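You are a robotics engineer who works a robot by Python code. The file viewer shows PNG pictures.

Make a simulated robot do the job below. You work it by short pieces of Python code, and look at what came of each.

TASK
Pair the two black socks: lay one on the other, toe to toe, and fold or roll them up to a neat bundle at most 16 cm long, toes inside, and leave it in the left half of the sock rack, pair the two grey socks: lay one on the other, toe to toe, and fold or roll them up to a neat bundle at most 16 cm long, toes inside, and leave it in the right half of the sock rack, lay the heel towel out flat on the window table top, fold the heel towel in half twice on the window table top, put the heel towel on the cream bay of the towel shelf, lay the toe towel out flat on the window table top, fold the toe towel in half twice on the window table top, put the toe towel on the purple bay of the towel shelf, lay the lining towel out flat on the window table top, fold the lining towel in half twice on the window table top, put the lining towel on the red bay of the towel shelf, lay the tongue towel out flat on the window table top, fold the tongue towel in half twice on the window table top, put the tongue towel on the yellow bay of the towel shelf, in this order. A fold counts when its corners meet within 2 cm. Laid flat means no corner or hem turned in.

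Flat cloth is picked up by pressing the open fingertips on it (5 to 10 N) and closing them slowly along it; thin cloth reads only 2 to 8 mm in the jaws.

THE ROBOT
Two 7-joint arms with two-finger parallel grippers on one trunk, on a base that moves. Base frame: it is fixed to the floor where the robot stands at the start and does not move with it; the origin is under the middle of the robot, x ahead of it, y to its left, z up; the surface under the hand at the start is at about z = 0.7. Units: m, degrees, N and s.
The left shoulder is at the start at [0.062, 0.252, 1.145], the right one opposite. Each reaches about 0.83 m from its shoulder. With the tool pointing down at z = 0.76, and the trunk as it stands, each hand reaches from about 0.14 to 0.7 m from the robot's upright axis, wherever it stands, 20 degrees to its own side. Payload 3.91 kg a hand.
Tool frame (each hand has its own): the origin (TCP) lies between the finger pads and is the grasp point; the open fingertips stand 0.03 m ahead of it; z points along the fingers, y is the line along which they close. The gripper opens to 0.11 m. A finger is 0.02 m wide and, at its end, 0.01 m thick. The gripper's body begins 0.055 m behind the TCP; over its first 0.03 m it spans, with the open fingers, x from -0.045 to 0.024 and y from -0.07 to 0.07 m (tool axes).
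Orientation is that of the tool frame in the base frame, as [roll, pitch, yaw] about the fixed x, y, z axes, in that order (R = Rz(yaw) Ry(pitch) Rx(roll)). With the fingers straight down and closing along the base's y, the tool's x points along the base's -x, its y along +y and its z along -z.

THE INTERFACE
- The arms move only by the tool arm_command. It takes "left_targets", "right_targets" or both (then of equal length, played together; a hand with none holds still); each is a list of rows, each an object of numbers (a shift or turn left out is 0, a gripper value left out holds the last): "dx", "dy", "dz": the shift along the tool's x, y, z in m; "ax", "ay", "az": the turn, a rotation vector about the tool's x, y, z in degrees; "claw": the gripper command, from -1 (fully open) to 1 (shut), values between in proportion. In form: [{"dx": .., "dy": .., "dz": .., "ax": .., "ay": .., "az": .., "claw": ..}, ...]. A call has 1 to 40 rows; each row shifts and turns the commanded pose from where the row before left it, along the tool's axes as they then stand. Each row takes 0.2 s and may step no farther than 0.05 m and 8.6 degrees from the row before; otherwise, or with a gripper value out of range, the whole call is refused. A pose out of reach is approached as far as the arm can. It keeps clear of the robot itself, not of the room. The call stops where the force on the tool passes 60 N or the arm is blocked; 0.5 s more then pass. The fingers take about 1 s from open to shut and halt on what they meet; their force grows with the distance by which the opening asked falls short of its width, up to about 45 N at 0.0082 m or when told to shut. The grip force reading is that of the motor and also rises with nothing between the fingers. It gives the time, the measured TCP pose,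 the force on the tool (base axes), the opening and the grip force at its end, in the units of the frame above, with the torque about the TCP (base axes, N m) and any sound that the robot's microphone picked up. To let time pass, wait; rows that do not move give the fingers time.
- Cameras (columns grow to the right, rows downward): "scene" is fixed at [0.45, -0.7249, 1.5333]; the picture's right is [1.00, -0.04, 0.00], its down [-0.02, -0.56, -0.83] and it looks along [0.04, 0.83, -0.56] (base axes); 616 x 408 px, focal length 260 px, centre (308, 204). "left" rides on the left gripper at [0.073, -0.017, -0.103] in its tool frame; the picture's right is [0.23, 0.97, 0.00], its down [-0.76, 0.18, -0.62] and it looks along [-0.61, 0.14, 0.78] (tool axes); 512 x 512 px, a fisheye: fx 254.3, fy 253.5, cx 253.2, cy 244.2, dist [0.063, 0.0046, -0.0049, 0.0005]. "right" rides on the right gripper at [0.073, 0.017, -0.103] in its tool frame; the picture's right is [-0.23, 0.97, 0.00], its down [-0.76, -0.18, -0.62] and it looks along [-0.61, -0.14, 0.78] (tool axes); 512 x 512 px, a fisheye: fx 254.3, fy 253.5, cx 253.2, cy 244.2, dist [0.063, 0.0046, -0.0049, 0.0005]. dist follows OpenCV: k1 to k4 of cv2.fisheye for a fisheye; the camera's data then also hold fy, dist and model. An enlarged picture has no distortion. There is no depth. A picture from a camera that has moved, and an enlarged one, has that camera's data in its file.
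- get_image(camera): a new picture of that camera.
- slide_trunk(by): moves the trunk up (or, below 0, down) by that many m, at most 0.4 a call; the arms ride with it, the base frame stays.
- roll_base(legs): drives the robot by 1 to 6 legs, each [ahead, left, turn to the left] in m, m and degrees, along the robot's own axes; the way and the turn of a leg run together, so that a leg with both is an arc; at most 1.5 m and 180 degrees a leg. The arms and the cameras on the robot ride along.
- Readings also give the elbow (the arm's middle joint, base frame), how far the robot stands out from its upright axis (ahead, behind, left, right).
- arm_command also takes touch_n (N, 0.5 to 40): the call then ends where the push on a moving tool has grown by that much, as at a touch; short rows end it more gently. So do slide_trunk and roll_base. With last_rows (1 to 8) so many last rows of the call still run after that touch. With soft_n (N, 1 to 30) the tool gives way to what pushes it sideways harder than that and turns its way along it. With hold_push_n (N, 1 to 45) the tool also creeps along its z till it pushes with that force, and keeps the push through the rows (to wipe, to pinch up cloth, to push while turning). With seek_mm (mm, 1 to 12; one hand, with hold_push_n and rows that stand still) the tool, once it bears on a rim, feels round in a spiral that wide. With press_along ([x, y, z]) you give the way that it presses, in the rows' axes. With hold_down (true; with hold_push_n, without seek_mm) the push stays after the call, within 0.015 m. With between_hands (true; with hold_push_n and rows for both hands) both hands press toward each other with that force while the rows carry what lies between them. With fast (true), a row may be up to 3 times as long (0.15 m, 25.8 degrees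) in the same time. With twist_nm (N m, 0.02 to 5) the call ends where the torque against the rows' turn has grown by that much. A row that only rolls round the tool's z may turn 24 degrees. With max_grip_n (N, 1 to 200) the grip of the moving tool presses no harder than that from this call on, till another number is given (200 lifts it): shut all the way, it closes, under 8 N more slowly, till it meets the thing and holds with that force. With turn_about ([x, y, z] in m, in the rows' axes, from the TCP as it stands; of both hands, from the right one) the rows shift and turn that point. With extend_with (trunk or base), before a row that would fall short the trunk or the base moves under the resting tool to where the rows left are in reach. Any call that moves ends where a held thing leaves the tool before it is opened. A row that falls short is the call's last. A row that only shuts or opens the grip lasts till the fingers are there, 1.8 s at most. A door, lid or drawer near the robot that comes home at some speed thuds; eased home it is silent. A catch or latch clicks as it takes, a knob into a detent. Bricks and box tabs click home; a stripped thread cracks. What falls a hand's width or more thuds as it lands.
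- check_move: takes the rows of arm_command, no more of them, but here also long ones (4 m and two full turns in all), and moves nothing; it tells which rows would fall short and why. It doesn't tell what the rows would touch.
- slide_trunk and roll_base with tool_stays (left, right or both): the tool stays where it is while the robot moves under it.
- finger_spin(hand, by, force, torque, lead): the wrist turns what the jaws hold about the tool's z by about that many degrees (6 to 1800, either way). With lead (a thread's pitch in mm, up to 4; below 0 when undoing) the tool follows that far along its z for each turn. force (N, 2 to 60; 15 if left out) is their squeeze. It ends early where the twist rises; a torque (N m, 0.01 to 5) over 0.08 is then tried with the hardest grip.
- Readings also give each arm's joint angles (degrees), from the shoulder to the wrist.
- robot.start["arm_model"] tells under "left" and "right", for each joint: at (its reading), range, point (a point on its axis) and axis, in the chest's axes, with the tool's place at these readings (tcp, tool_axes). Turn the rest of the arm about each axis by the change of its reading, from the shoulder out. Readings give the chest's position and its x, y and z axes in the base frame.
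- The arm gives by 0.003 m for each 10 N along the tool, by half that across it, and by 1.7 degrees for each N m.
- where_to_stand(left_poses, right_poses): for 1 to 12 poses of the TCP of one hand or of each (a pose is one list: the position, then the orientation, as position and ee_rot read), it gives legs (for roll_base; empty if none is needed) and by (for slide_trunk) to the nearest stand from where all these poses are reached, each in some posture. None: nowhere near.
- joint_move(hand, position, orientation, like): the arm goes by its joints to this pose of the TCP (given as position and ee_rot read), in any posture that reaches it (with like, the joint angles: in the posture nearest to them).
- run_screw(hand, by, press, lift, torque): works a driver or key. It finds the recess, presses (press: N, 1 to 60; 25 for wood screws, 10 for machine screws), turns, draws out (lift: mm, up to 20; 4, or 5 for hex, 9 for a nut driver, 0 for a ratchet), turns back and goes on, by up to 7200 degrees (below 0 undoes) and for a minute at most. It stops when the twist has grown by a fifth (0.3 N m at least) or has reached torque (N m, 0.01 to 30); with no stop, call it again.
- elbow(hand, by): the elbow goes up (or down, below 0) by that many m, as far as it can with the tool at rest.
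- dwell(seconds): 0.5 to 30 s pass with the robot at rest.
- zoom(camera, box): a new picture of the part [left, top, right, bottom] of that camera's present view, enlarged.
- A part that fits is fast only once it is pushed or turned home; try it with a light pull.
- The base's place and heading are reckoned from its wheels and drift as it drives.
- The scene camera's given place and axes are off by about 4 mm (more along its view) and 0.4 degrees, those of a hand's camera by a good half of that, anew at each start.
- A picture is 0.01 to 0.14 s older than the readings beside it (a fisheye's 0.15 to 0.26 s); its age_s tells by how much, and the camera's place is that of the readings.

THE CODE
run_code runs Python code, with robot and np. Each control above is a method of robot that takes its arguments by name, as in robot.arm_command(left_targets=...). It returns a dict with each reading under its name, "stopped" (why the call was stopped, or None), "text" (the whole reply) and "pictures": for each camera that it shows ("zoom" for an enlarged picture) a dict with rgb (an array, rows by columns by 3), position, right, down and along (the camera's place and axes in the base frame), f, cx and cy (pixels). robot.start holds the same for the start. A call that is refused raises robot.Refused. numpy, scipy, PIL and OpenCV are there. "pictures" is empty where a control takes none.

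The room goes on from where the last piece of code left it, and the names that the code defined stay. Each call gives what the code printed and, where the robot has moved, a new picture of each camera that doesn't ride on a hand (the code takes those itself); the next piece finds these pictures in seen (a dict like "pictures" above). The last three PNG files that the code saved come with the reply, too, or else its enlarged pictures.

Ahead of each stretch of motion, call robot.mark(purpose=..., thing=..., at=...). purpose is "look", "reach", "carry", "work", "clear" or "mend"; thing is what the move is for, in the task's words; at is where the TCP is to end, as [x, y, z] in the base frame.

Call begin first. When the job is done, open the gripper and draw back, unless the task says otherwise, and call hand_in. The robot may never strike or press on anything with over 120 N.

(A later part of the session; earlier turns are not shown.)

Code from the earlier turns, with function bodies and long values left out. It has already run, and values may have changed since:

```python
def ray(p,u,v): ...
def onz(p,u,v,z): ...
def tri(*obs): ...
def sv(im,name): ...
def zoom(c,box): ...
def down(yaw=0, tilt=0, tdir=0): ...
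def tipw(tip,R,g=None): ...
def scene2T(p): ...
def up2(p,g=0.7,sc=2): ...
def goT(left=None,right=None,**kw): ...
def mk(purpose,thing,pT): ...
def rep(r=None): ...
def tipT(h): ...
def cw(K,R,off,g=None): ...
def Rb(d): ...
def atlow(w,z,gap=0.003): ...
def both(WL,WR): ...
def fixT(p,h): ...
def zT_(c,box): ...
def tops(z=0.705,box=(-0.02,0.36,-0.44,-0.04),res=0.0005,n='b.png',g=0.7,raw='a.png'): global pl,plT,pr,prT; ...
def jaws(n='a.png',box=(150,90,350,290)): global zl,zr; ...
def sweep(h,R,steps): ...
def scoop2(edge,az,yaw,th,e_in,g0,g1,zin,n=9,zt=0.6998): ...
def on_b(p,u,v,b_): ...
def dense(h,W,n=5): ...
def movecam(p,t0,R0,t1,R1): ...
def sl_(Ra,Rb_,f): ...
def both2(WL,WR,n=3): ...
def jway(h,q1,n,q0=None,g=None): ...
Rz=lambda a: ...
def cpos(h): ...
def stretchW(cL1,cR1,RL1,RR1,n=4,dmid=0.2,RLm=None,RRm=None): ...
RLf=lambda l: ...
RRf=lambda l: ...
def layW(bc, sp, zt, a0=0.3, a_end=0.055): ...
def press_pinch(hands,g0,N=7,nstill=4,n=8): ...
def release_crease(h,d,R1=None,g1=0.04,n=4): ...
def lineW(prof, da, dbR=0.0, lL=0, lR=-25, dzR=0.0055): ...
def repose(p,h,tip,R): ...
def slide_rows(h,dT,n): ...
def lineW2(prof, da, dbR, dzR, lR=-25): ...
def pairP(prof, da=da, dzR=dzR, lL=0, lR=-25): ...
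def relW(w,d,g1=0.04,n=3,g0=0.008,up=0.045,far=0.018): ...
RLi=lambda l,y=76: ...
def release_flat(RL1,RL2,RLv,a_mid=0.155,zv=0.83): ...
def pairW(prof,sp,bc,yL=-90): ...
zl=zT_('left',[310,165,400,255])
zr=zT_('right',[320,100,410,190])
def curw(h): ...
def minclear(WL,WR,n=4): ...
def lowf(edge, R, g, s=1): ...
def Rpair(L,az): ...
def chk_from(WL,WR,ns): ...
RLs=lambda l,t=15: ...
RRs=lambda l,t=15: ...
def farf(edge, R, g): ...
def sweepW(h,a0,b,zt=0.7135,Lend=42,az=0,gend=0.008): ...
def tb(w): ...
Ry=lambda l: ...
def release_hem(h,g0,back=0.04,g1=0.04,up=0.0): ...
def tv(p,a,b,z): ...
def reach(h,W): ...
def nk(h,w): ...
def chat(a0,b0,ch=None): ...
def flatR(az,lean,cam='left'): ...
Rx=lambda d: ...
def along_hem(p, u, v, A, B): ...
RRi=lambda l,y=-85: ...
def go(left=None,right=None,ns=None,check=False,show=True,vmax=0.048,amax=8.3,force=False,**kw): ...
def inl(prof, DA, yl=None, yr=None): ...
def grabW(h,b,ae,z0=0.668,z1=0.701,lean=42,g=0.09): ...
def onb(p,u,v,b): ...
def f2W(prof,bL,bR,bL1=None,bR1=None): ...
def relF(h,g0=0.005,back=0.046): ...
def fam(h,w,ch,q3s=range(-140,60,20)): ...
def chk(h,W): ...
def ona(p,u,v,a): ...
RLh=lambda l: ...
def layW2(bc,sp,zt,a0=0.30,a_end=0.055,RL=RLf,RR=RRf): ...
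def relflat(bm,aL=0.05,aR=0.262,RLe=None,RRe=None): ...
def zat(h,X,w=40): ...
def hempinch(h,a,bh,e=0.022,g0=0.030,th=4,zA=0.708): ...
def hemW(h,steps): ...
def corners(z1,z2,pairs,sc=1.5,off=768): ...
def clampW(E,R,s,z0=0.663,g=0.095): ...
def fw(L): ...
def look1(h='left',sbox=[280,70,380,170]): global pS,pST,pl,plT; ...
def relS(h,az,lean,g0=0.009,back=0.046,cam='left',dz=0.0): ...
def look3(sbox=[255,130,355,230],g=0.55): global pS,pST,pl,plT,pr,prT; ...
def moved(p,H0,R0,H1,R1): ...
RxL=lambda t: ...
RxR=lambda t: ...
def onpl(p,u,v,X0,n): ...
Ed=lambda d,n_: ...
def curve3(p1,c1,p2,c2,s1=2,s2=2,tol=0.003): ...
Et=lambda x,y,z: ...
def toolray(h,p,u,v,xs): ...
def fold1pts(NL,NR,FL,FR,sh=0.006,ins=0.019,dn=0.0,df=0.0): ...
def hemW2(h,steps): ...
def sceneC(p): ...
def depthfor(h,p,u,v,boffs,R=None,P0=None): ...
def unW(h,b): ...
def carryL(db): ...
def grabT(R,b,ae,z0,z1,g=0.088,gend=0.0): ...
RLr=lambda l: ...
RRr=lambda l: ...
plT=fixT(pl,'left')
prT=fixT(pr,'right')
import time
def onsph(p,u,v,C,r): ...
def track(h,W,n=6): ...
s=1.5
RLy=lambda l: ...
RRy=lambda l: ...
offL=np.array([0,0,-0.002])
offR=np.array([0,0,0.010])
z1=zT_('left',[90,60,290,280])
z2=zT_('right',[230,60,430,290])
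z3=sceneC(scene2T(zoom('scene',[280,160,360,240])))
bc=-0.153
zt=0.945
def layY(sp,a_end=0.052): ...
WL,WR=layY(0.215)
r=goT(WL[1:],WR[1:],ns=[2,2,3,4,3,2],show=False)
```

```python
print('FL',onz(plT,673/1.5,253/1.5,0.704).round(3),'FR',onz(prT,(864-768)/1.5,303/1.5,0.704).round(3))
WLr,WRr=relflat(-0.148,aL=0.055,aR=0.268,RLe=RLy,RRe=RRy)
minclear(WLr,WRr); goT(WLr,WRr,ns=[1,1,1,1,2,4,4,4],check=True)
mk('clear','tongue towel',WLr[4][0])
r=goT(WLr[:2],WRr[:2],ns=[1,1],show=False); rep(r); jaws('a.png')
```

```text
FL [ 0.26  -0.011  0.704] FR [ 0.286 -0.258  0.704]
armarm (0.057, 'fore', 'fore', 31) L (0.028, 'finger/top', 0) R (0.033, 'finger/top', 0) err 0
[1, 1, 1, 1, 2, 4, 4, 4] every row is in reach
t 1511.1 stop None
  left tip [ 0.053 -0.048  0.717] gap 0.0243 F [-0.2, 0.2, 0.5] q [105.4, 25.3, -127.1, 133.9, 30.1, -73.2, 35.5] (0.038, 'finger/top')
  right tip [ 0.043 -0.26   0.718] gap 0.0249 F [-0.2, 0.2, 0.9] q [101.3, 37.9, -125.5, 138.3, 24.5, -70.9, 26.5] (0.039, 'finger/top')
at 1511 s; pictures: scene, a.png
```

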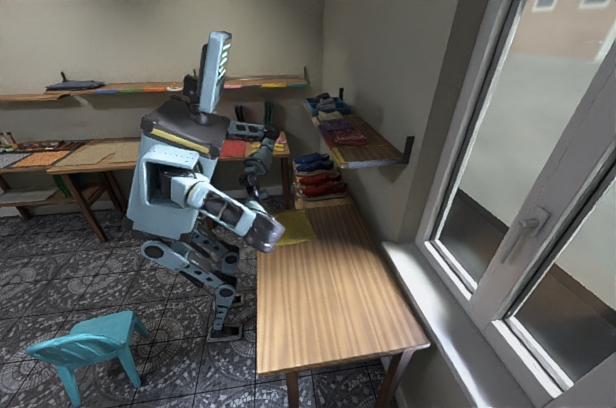

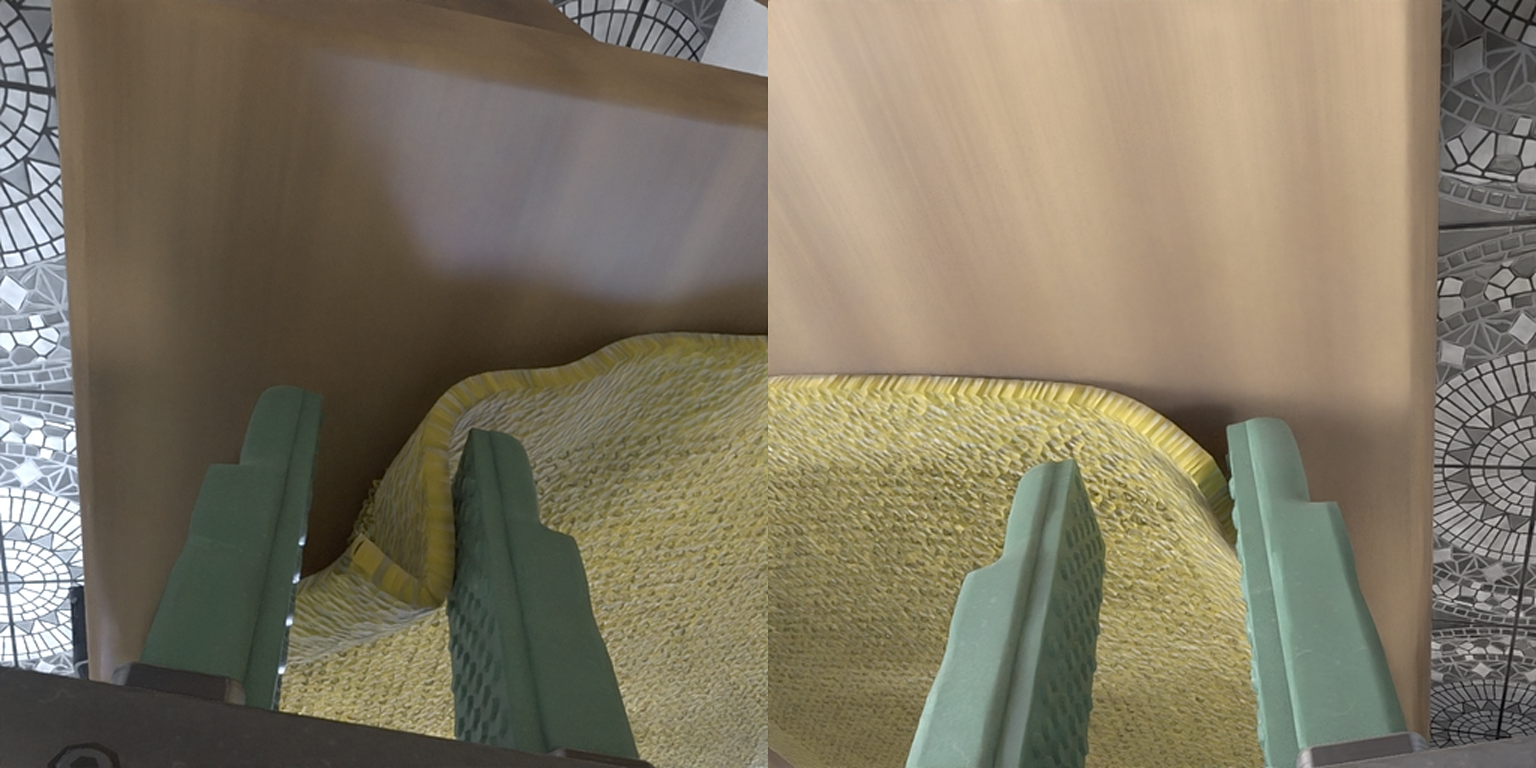

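```python
zl0=zl
t=tipT('left'); print(t)
WL=[tipw(t+[0.0,0.001,0.010],RLy(17),0.035),tipw(t+[-0.002,0.002,0.022],RLy(15),0.045),tipw(t+[-0.008,0.002,0.045],RLy(11),0.046)]
WR=WRr[2:5]
minclear(WL,WR)
r=goT(WL,WR,ns=[1,1,2],show=False); rep(r); jaws('a.png',box=(150,70,350,290))
z3=sceneC(scene2T(zoom('scene',[250,195,310,245]))); sv(up2(z3,0.6,1.5),'b.png')
```

```text
[ 0.05307734 -0.04789842  0.71650021]
armarm (0.151, 'body', 'body', 0) L (0.039, 'finger/top', 0) R (0.04, 'finger/top', 0) err 0
t 1512.4 stop None
  left tip [ 0.044 -0.047  0.763] gap 0.0456 F [-1.0, -0.2, -0.6] q [112.8, 28.2, -122.5, 137.9, 46.4, -68.8, 30.7] (0.088, 'finger/top')
  right tip [ 0.031 -0.262  0.751] gap 0.0449 F [-0.6, -0.2, -0.1] q [107.4, 39.8, -123.2, 142.2, 37.8, -68.5, 23.7] (0.077, 'finger/top')
at 1512 s; pictures: scene, a.png, b.png
```

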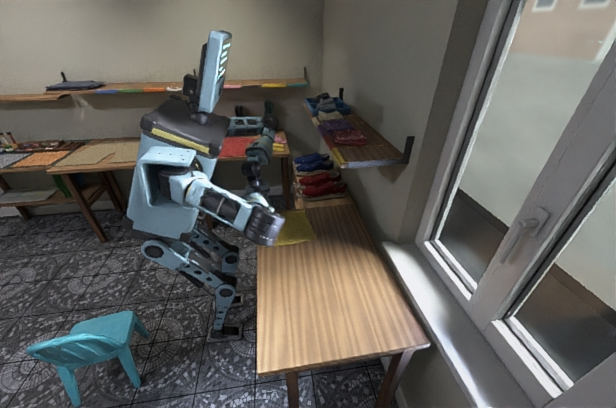

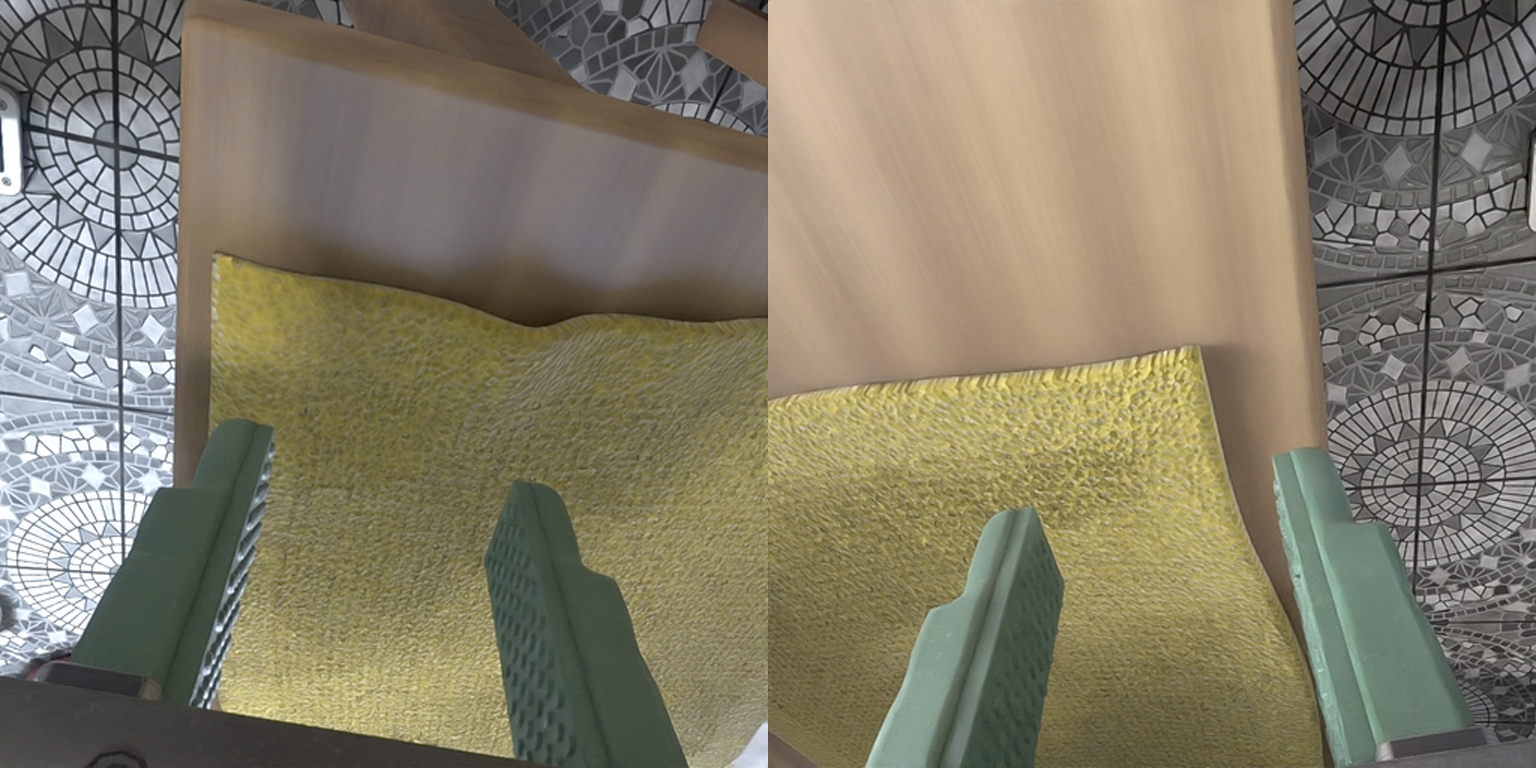

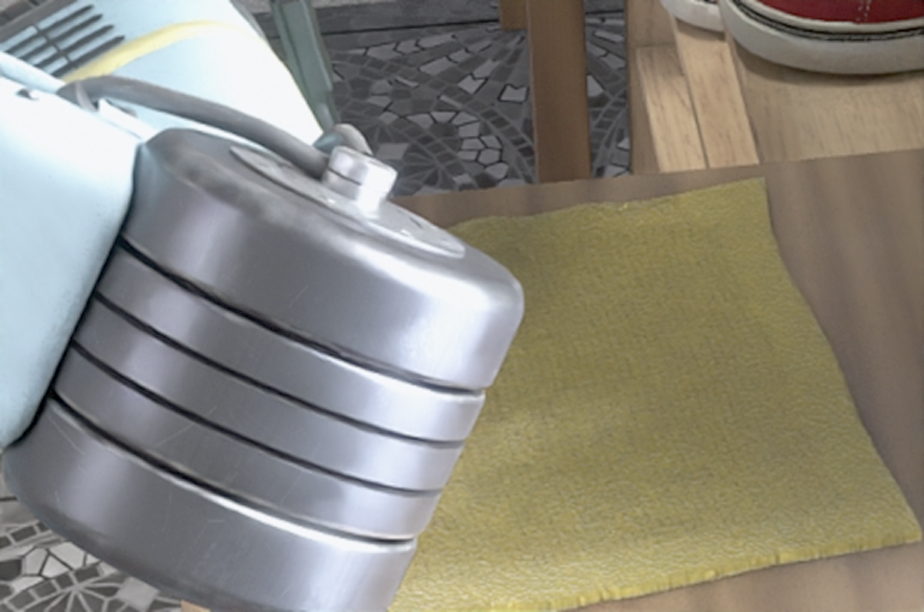

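```python
tops(0.704,(-0.04,0.34,-0.33,0.05),0.0005,g=0.7)
print('NL',onz(zl,214/1.5,253/1.5,0.704).round(3),'NR',onz(zr,(1199-768)/1.5,347/1.5,0.704).round(3))
print('FL',onz(z3,765/1.5,181/1.5,0.704).round(3),'FR',onz(z3,921/1.5,540/1.5,0.704).round(3))
print('edge front',onz(zl,180/1.5,250/1.5,0.70).round(3),onz(zr,(1315-768)/1.5,350/1.5,0.70).round(3))
```

```text
NL [ 0.009 -0.032  0.704] NR [ 0.025 -0.272  0.704]
FL [ 0.263 -0.011  0.704] FR [ 0.287 -0.26   0.704]
edge front [ 0.002 -0.034  0.7  ] [-0.001 -0.265  0.7  ]
at 1512 s; pictures: b.png, a.png
```

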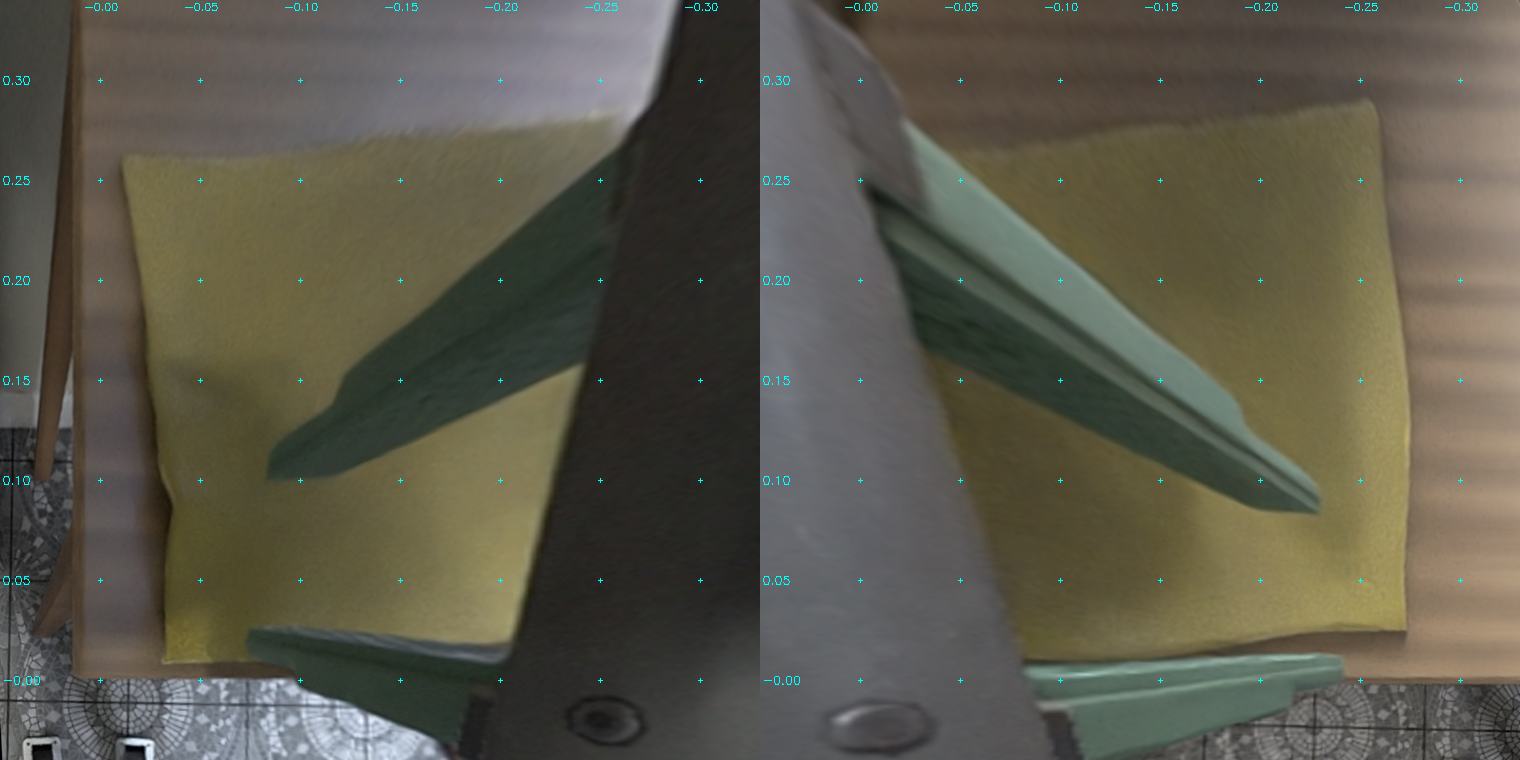

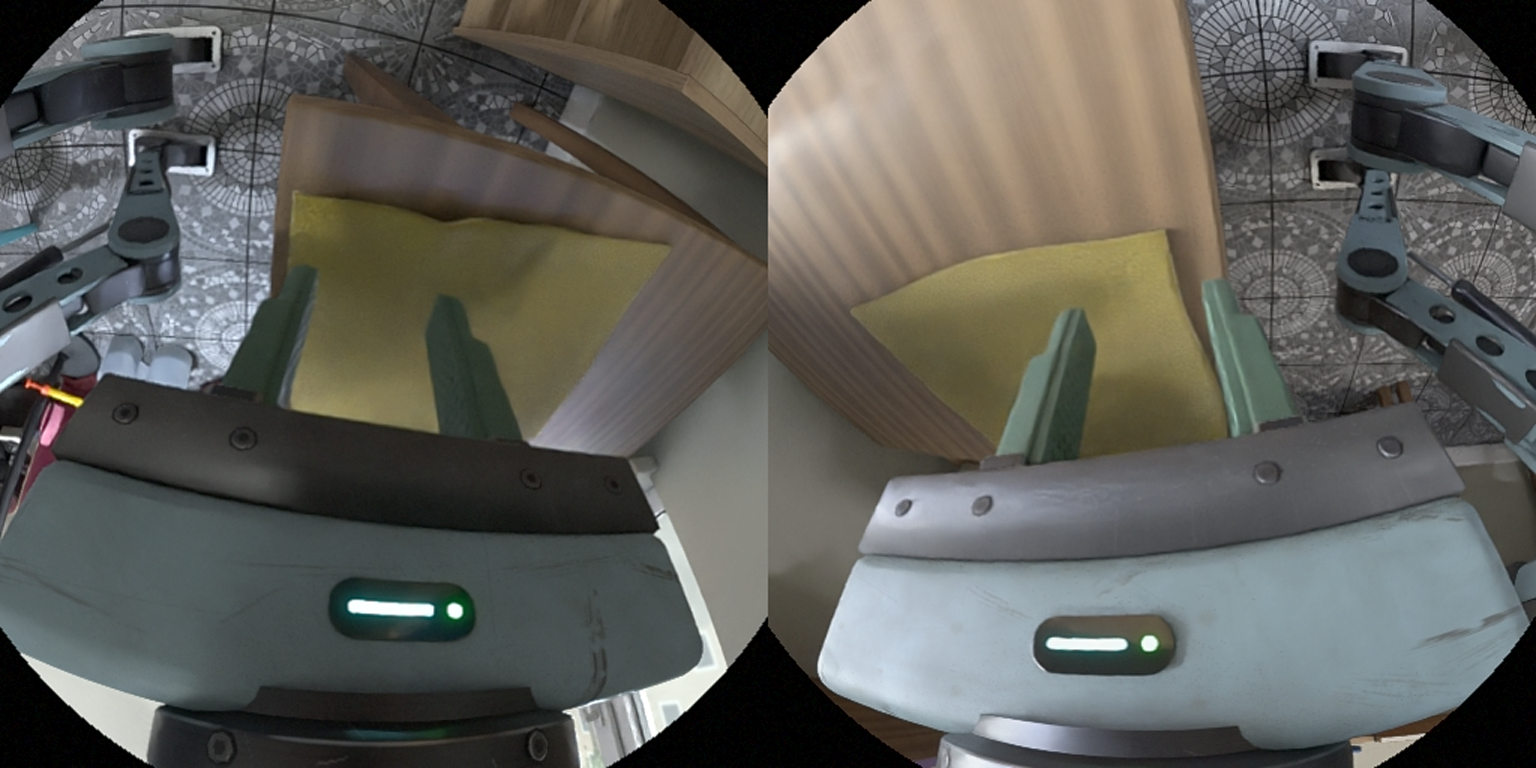

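```python
bm=-0.143
WL=[tipw((0.036,bm+0.06,0.78),Rb(6)*down(-58,5,-90)),tipw((0.038,bm+0.02,0.788),Rb(3)*down(-27,2,-90)),tipw((0.04,bm-0.002,0.79),down(3),0.046)]
WR=[tipw((0.10,bm-0.105,0.785),Rb(10)*down(118,14,90)),tipw((0.20,bm-0.055,0.797),Rb(8)*down(150,6,90)),tipw((0.26,bm+0.012,0.795),Rb(7)*down(183),0.046)]
minclear(WL,WR); goT(WL,WR,ns=[4,4,4],check=True)
mk('reach','tongue towel',WL[-1][0])
r=goT(WL,WR,ns=[4,4,4],show=False); rep(r)
tops(0.704,(-0.04,0.34,-0.33,0.05),0.0005,g=0.7)
```

```text
armarm (0.059, 'fore', 'fore', 11) L (0.092, 'finger/top', 0) R (0.075, 'fore/shelf', 11) err 0
[4, 4, 5] every row is in reach
t 1516.3 stop None
  left tip [ 0.042 -0.146  0.788] gap 0.0456 F [0.1, -0.4, 0.0] q [98.3, 11.6, -97.4, 119.3, 68.0, -89.8, 112.7] (0.117, 'finger/top')
  right tip [ 0.258 -0.133  0.796] gap 0.0459 F [0.4, 0.3, 0.1] q [124.4, 4.2, -120.8, 84.2, 94.0, -59.2, -105.0] (0.074, 'fore/shelf')
at 1516 s; pictures: scene, b.png, a.png
```

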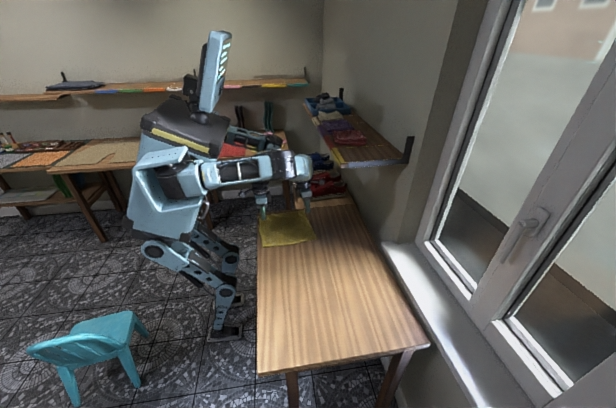

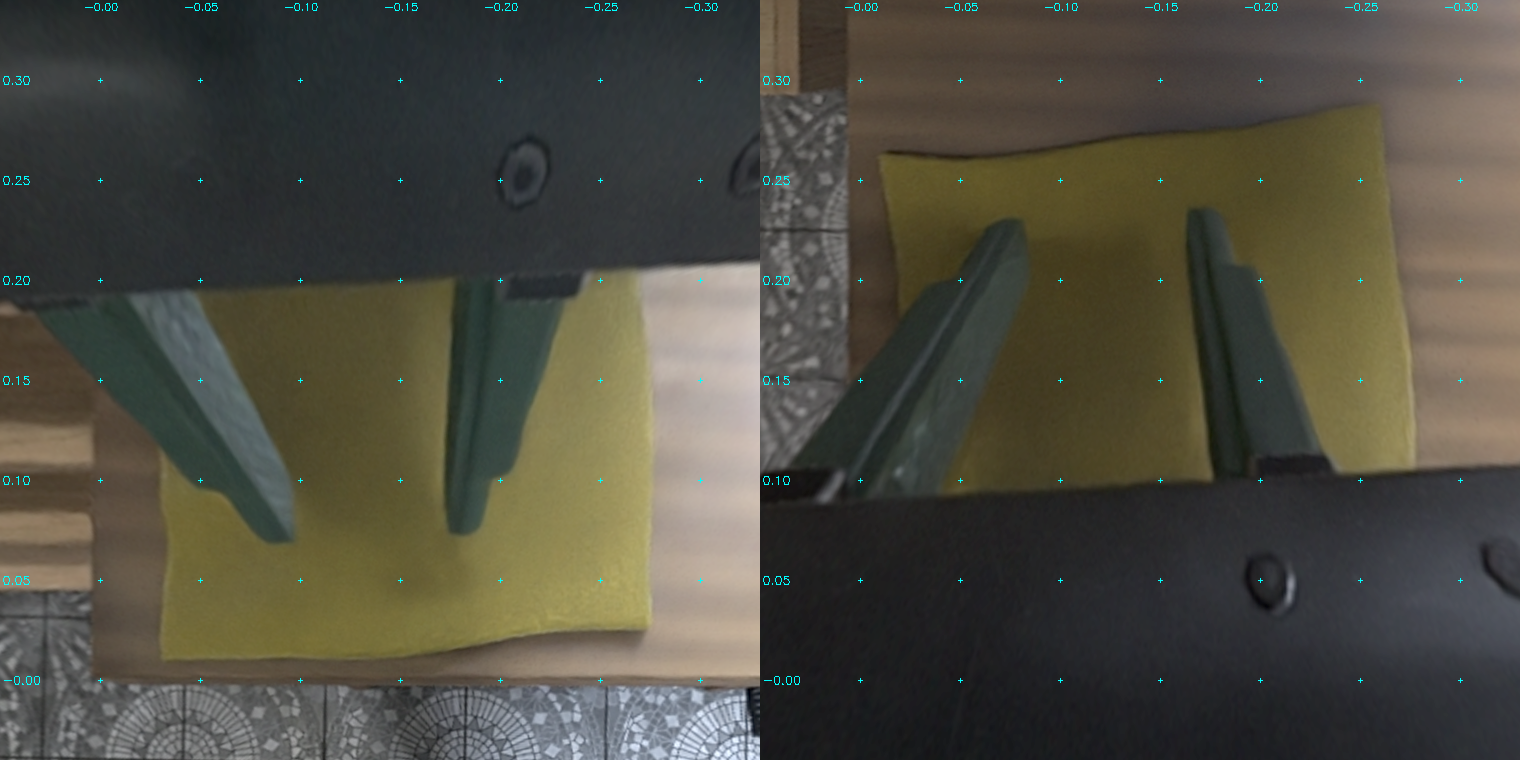

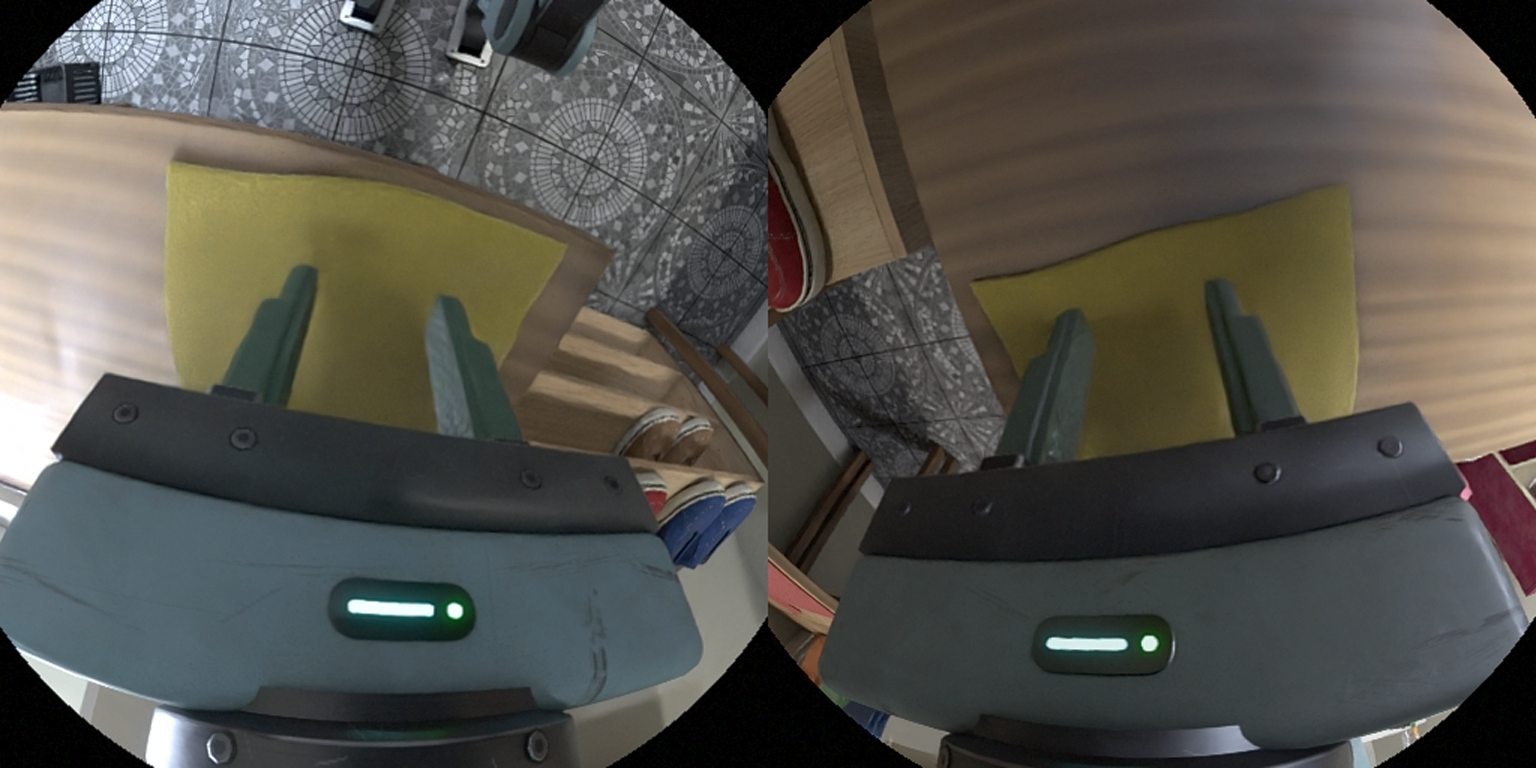

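```python
z3=sceneC(scene2T(zoom('scene',[250,195,325,250]))); sv(up2(z3,0.6,1.5),'b.png')
pn=np.array([0.032,-0.1455]);pf=np.array([0.254,-0.127]);d=pf-pn;yw=float(np.degrees(np.arctan2(d[1],d[0])));DA=float(np.linalg.norm(d));print(yw,DA)
WL,WR=inl([(pn[0],pn[1],0.73,yw,0),(pn[0],pn[1],0.7065,yw,0)],DA)
minclear(WL,WR); goT(WL,WR,ns=[3,2],check=True)
mk('reach','tongue towel',WL[-1][0])
r=goT(WL,WR,ns=[3,2],show=False); rep(r)
mk('work','tongue towel',WL[-1][0])
r=press_pinch(['left','right'],0.046,7,nstill=3); rep(r); jaws('a.png')
```

```text
4.763641690726175 0.22276949970765747
armarm (0.065, 'fore', 'fore', 0) L (0.035, 'finger/top', 7) R (0.035, 'finger/top', 7) err 0
[3, 2] every row is in reach
t 1517.8 stop None
  left tip [ 0.032 -0.144  0.705] gap 0.0456 F [0.3, 0.7, -0.6] q [91.2, 11.0, -104.9, 112.5, 58.8, -83.2, 112.2] (0.036, 'finger/top')
  right tip [ 0.255 -0.126  0.707] gap 0.0459 F [-0.1, 0.1, 0.2] q [112.3, -1.0, -123.0, 68.1, 98.5, -57.8, -117.4] (0.036, 'finger/top')
t 1525.5 stop None
  left tip [ 0.032 -0.145  0.703] gap 0.0073 F [0.3, -1.0, 7.2] q [90.9, 11.1, -104.9, 112.4, 58.3, -82.9, 112.0] (0.034, 'finger/top')
  right tip [ 0.255 -0.125  0.704] gap 0.0069 F [-0.9, 0.1, 5.9] q [111.8, -1.2, -122.7, 67.8, 97.4, -57.9, -116.8] (0.034, 'finger/top')
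at 1526 s; pictures: scene, b.png, a.png
```

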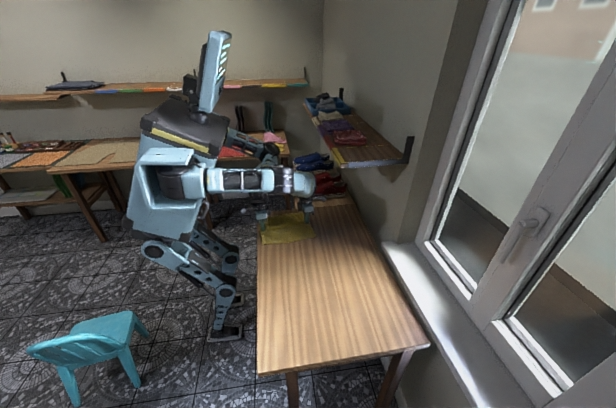

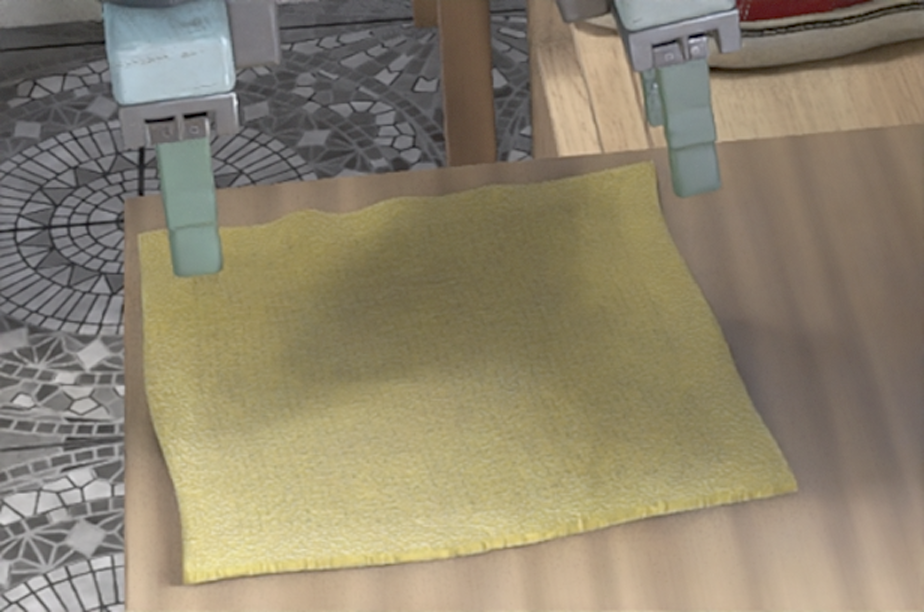

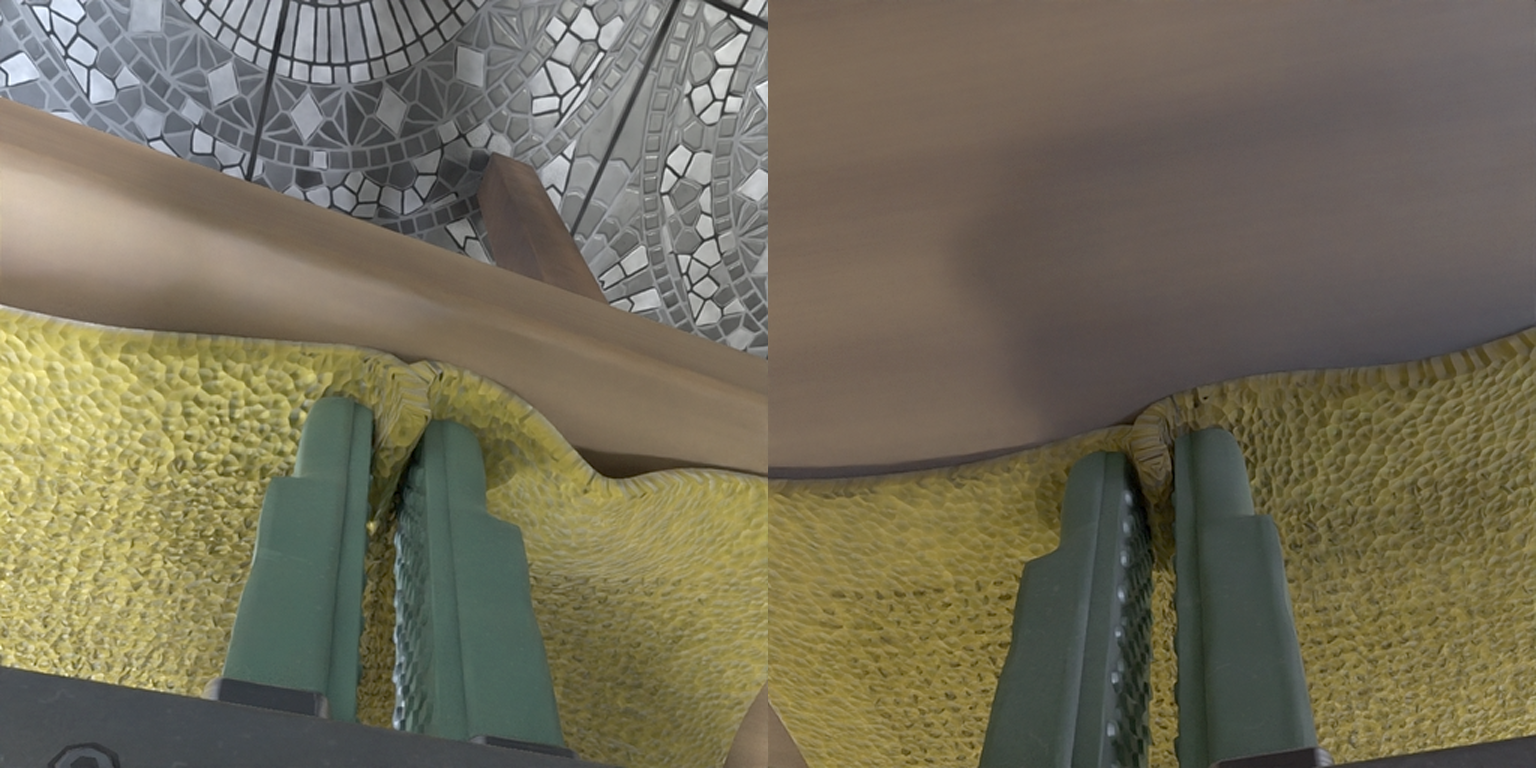

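```python
DA=float(np.linalg.norm((tipT('right')-tipT('left'))[:2]))-0.001; print(DA)
WL,WR=inl([(0.032,-0.142,0.745,yw,0),(0.031,-0.12,0.80,yw*0.7,6),(0.029,-0.088,0.842,0,15),(0.026,-0.052,0.846,0,22)],DA)
minclear(WL,WR); goT(WL,WR,ns=[2,2,2,2],check=True)
mk('work','tongue towel',WL[-1][0])
r=goT(WL,WR,ns=[2,2,3,2],show=False); rep(r); time.sleep(1.0)
look3(sbox=[250,180,325,240],g=0.6)
```

```text
0.22351722373509136
armarm (0.082, 'fore', 'fore', 2) L (0.043, 'finger/top', 0) R (0.043, 'finger/top', 0) err 0
[2, 2, 2, 2] every row is in reach
t 1527.8 stop None
  left tip [ 0.028 -0.051  0.843] gap 0.0041 F [0.1, -0.3, -0.3] q [116.4, 10.3, -105.7, 125.3, 90.0, -97.3, 116.6] (0.15, 'elbow/shelf')
  right tip [ 0.25  -0.054  0.844] gap 0.0039 F [-0.1, -0.6, 0.1] q [120.1, 8.0, -108.7, 81.9, 104.5, -51.6, -112.2] (0.049, 'fore/shelf')
at 1530 s; pictures: scene, a.png, b.png
```

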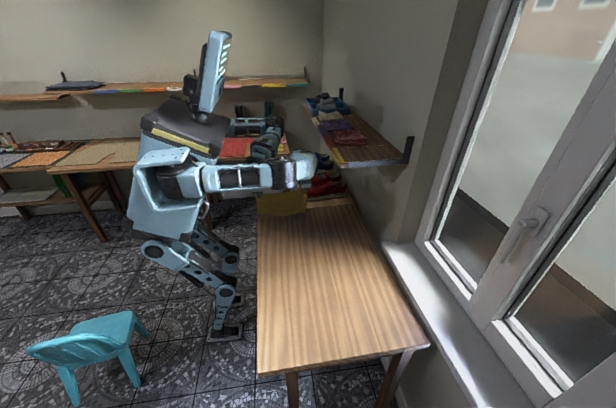

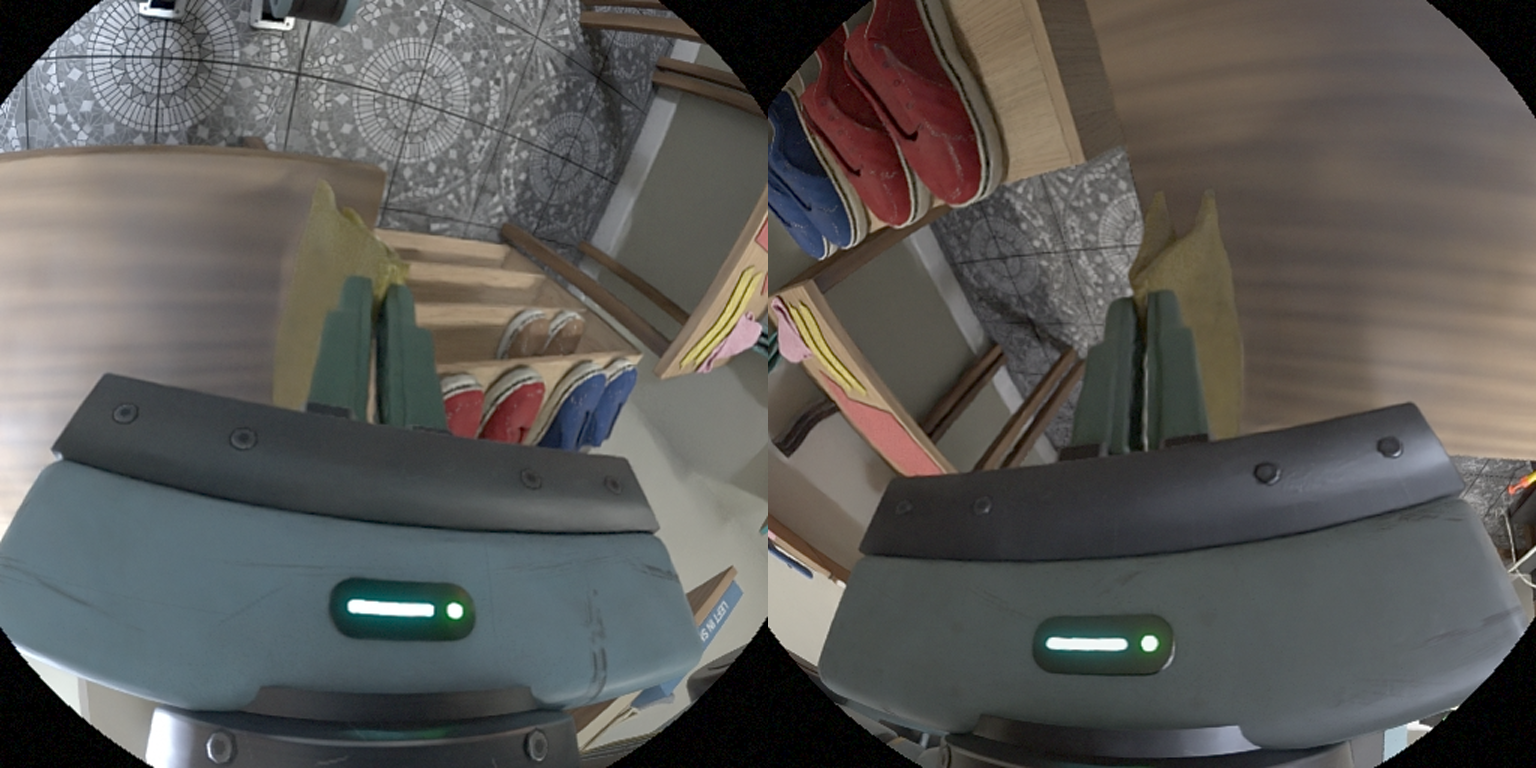

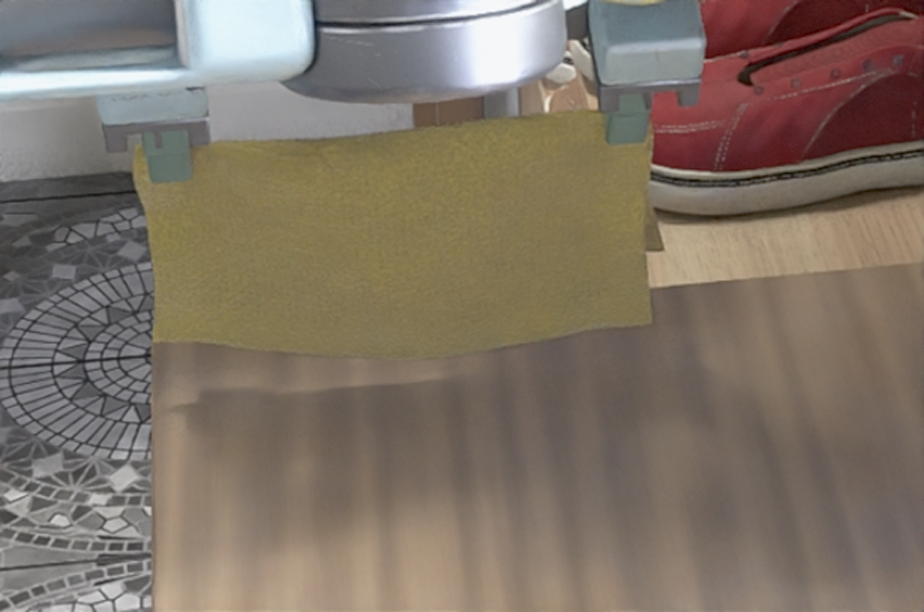

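```python
z1=zT_('left',[180,100,300,220]); z2=zT_('right',[210,100,330,220]); z3=sceneC(scene2T(zoom('scene',[250,185,315,225])))
sv(np.hstack([up2(z1,0.55,1.5),up2(z2,0.55,1.5)]),'a.png'); sv(up2(z3,0.6,1.5),'b.png')
```

```text
at 1531 s; pictures: a.png, b.png
```

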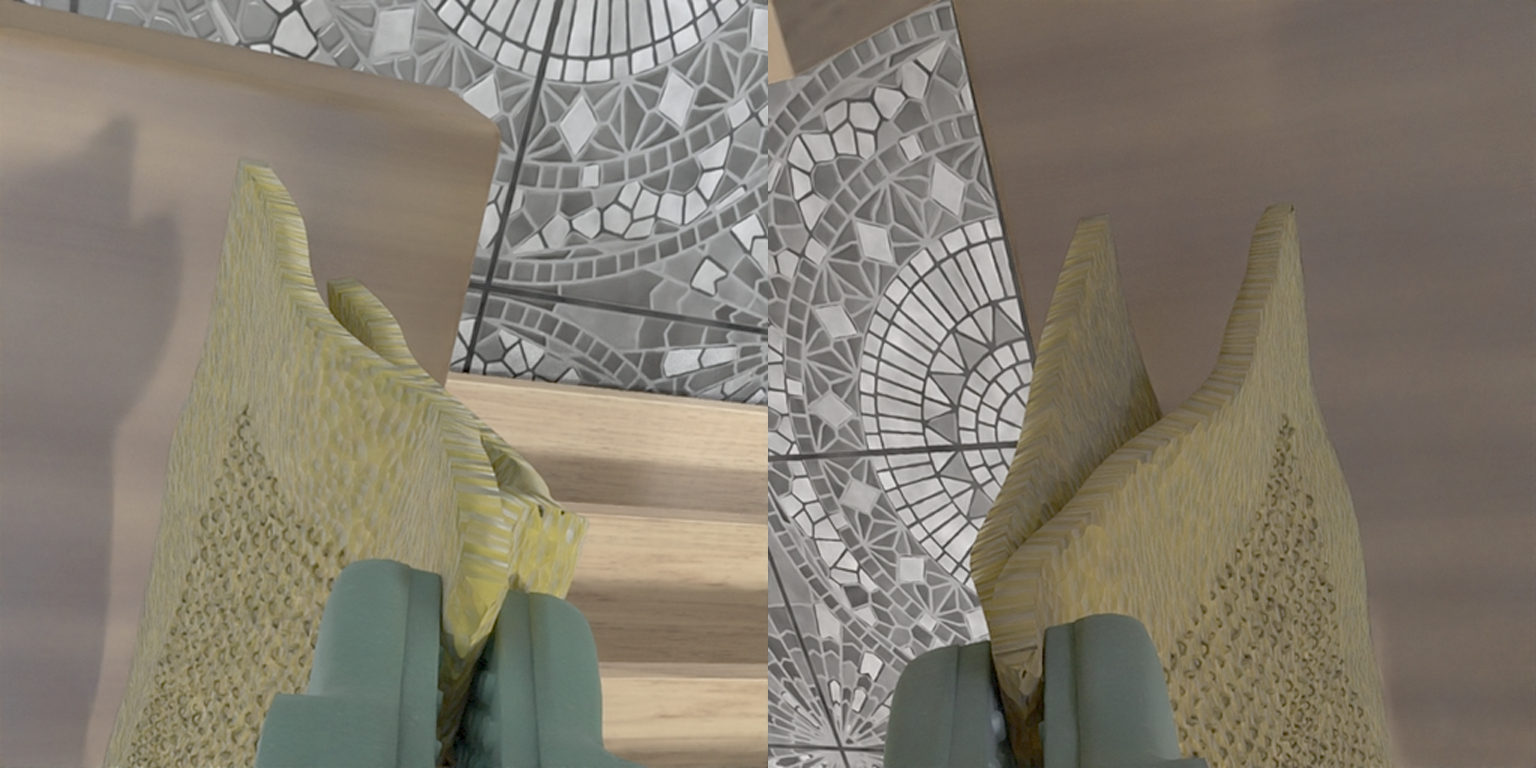

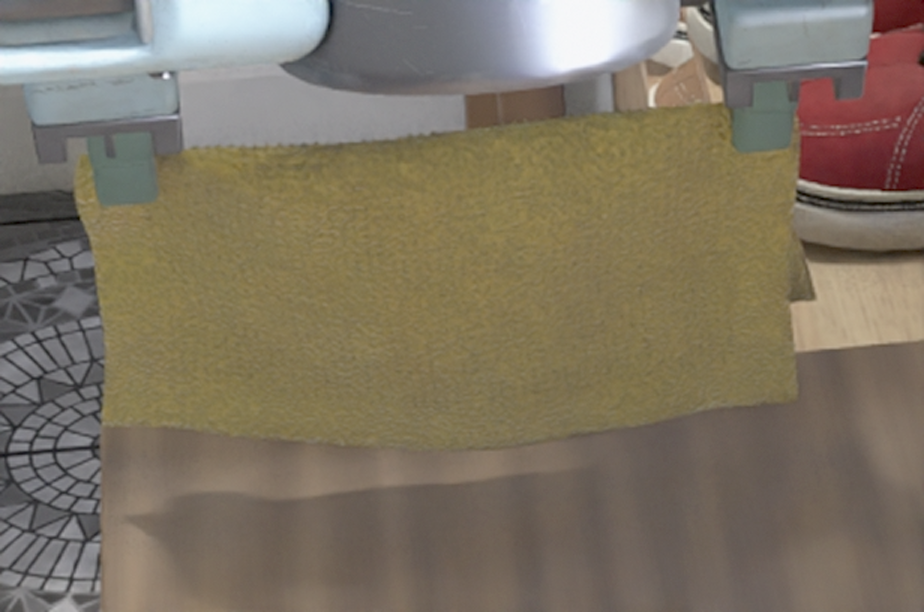

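```python
print('NR',tri((z1,250/s,162/s),(z3,102/s,425/s)))
print('FR',tri((z2,(1282-768)/s,208/s),(z3,797/s,400/s)))
print('FL',tri((z2,(1096-768)/s,218/s),(z3,815/s,299/s)))
for zz in(0.725,0.735,0.745): print('NL',onz(z1,342/s,281/s,zz).round(3))
```

```text
NR (array([ 0.006 , -0.0488,  0.7362]), [0.0, 0.0])
FR (array([ 0.2634, -0.0495,  0.719 ]), [0.0009, 0.0009])
FL (array([ 0.2738, -0.0311,  0.7516]), [0.0004, 0.0004])
NL [ 0.025 -0.027  0.725]
NL [ 0.022 -0.031  0.735]
NL [ 0.019 -0.035  0.745]
at 1531 s; pictures: none, as the robot has not moved
```

```python
NR3=tri((z1,250/s,162/s),(z3,102/s,425/s))[0]
sh1=onz(z1,130/s,119/s,0.7005); sh2=onz(z1,168/s,209/s,0.7005); dL=NR3-sh1; print(sh1,sh2,dL)
o,d=ray(z1,342/s,281/s)
t_=np.linalg.lstsq(np.array([d,-dL]).T,sh2-o,rcond=None)[0]; print(o+d*t_[0], sh2+dL*t_[1])
z4=zT_('left',[215,135,285,205]); sv(up2(z4,0.55,1.5),'a.png')
z5=sceneC(scene2T(zoom('scene',[252,188,276,220]))); sv(up2(z5,0.6,1.5),'b.png')
```

```text
[ 0.01050196 -0.0591358   0.7005    ] [ 0.02354468 -0.05141249  0.7005    ] [-0.00450196  0.0103358   0.0357    ]
[ 0.01697666 -0.03677538  0.75083008] [ 0.01719241 -0.03682867  0.75087272]
at 1531 s; pictures: a.png, b.png
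```

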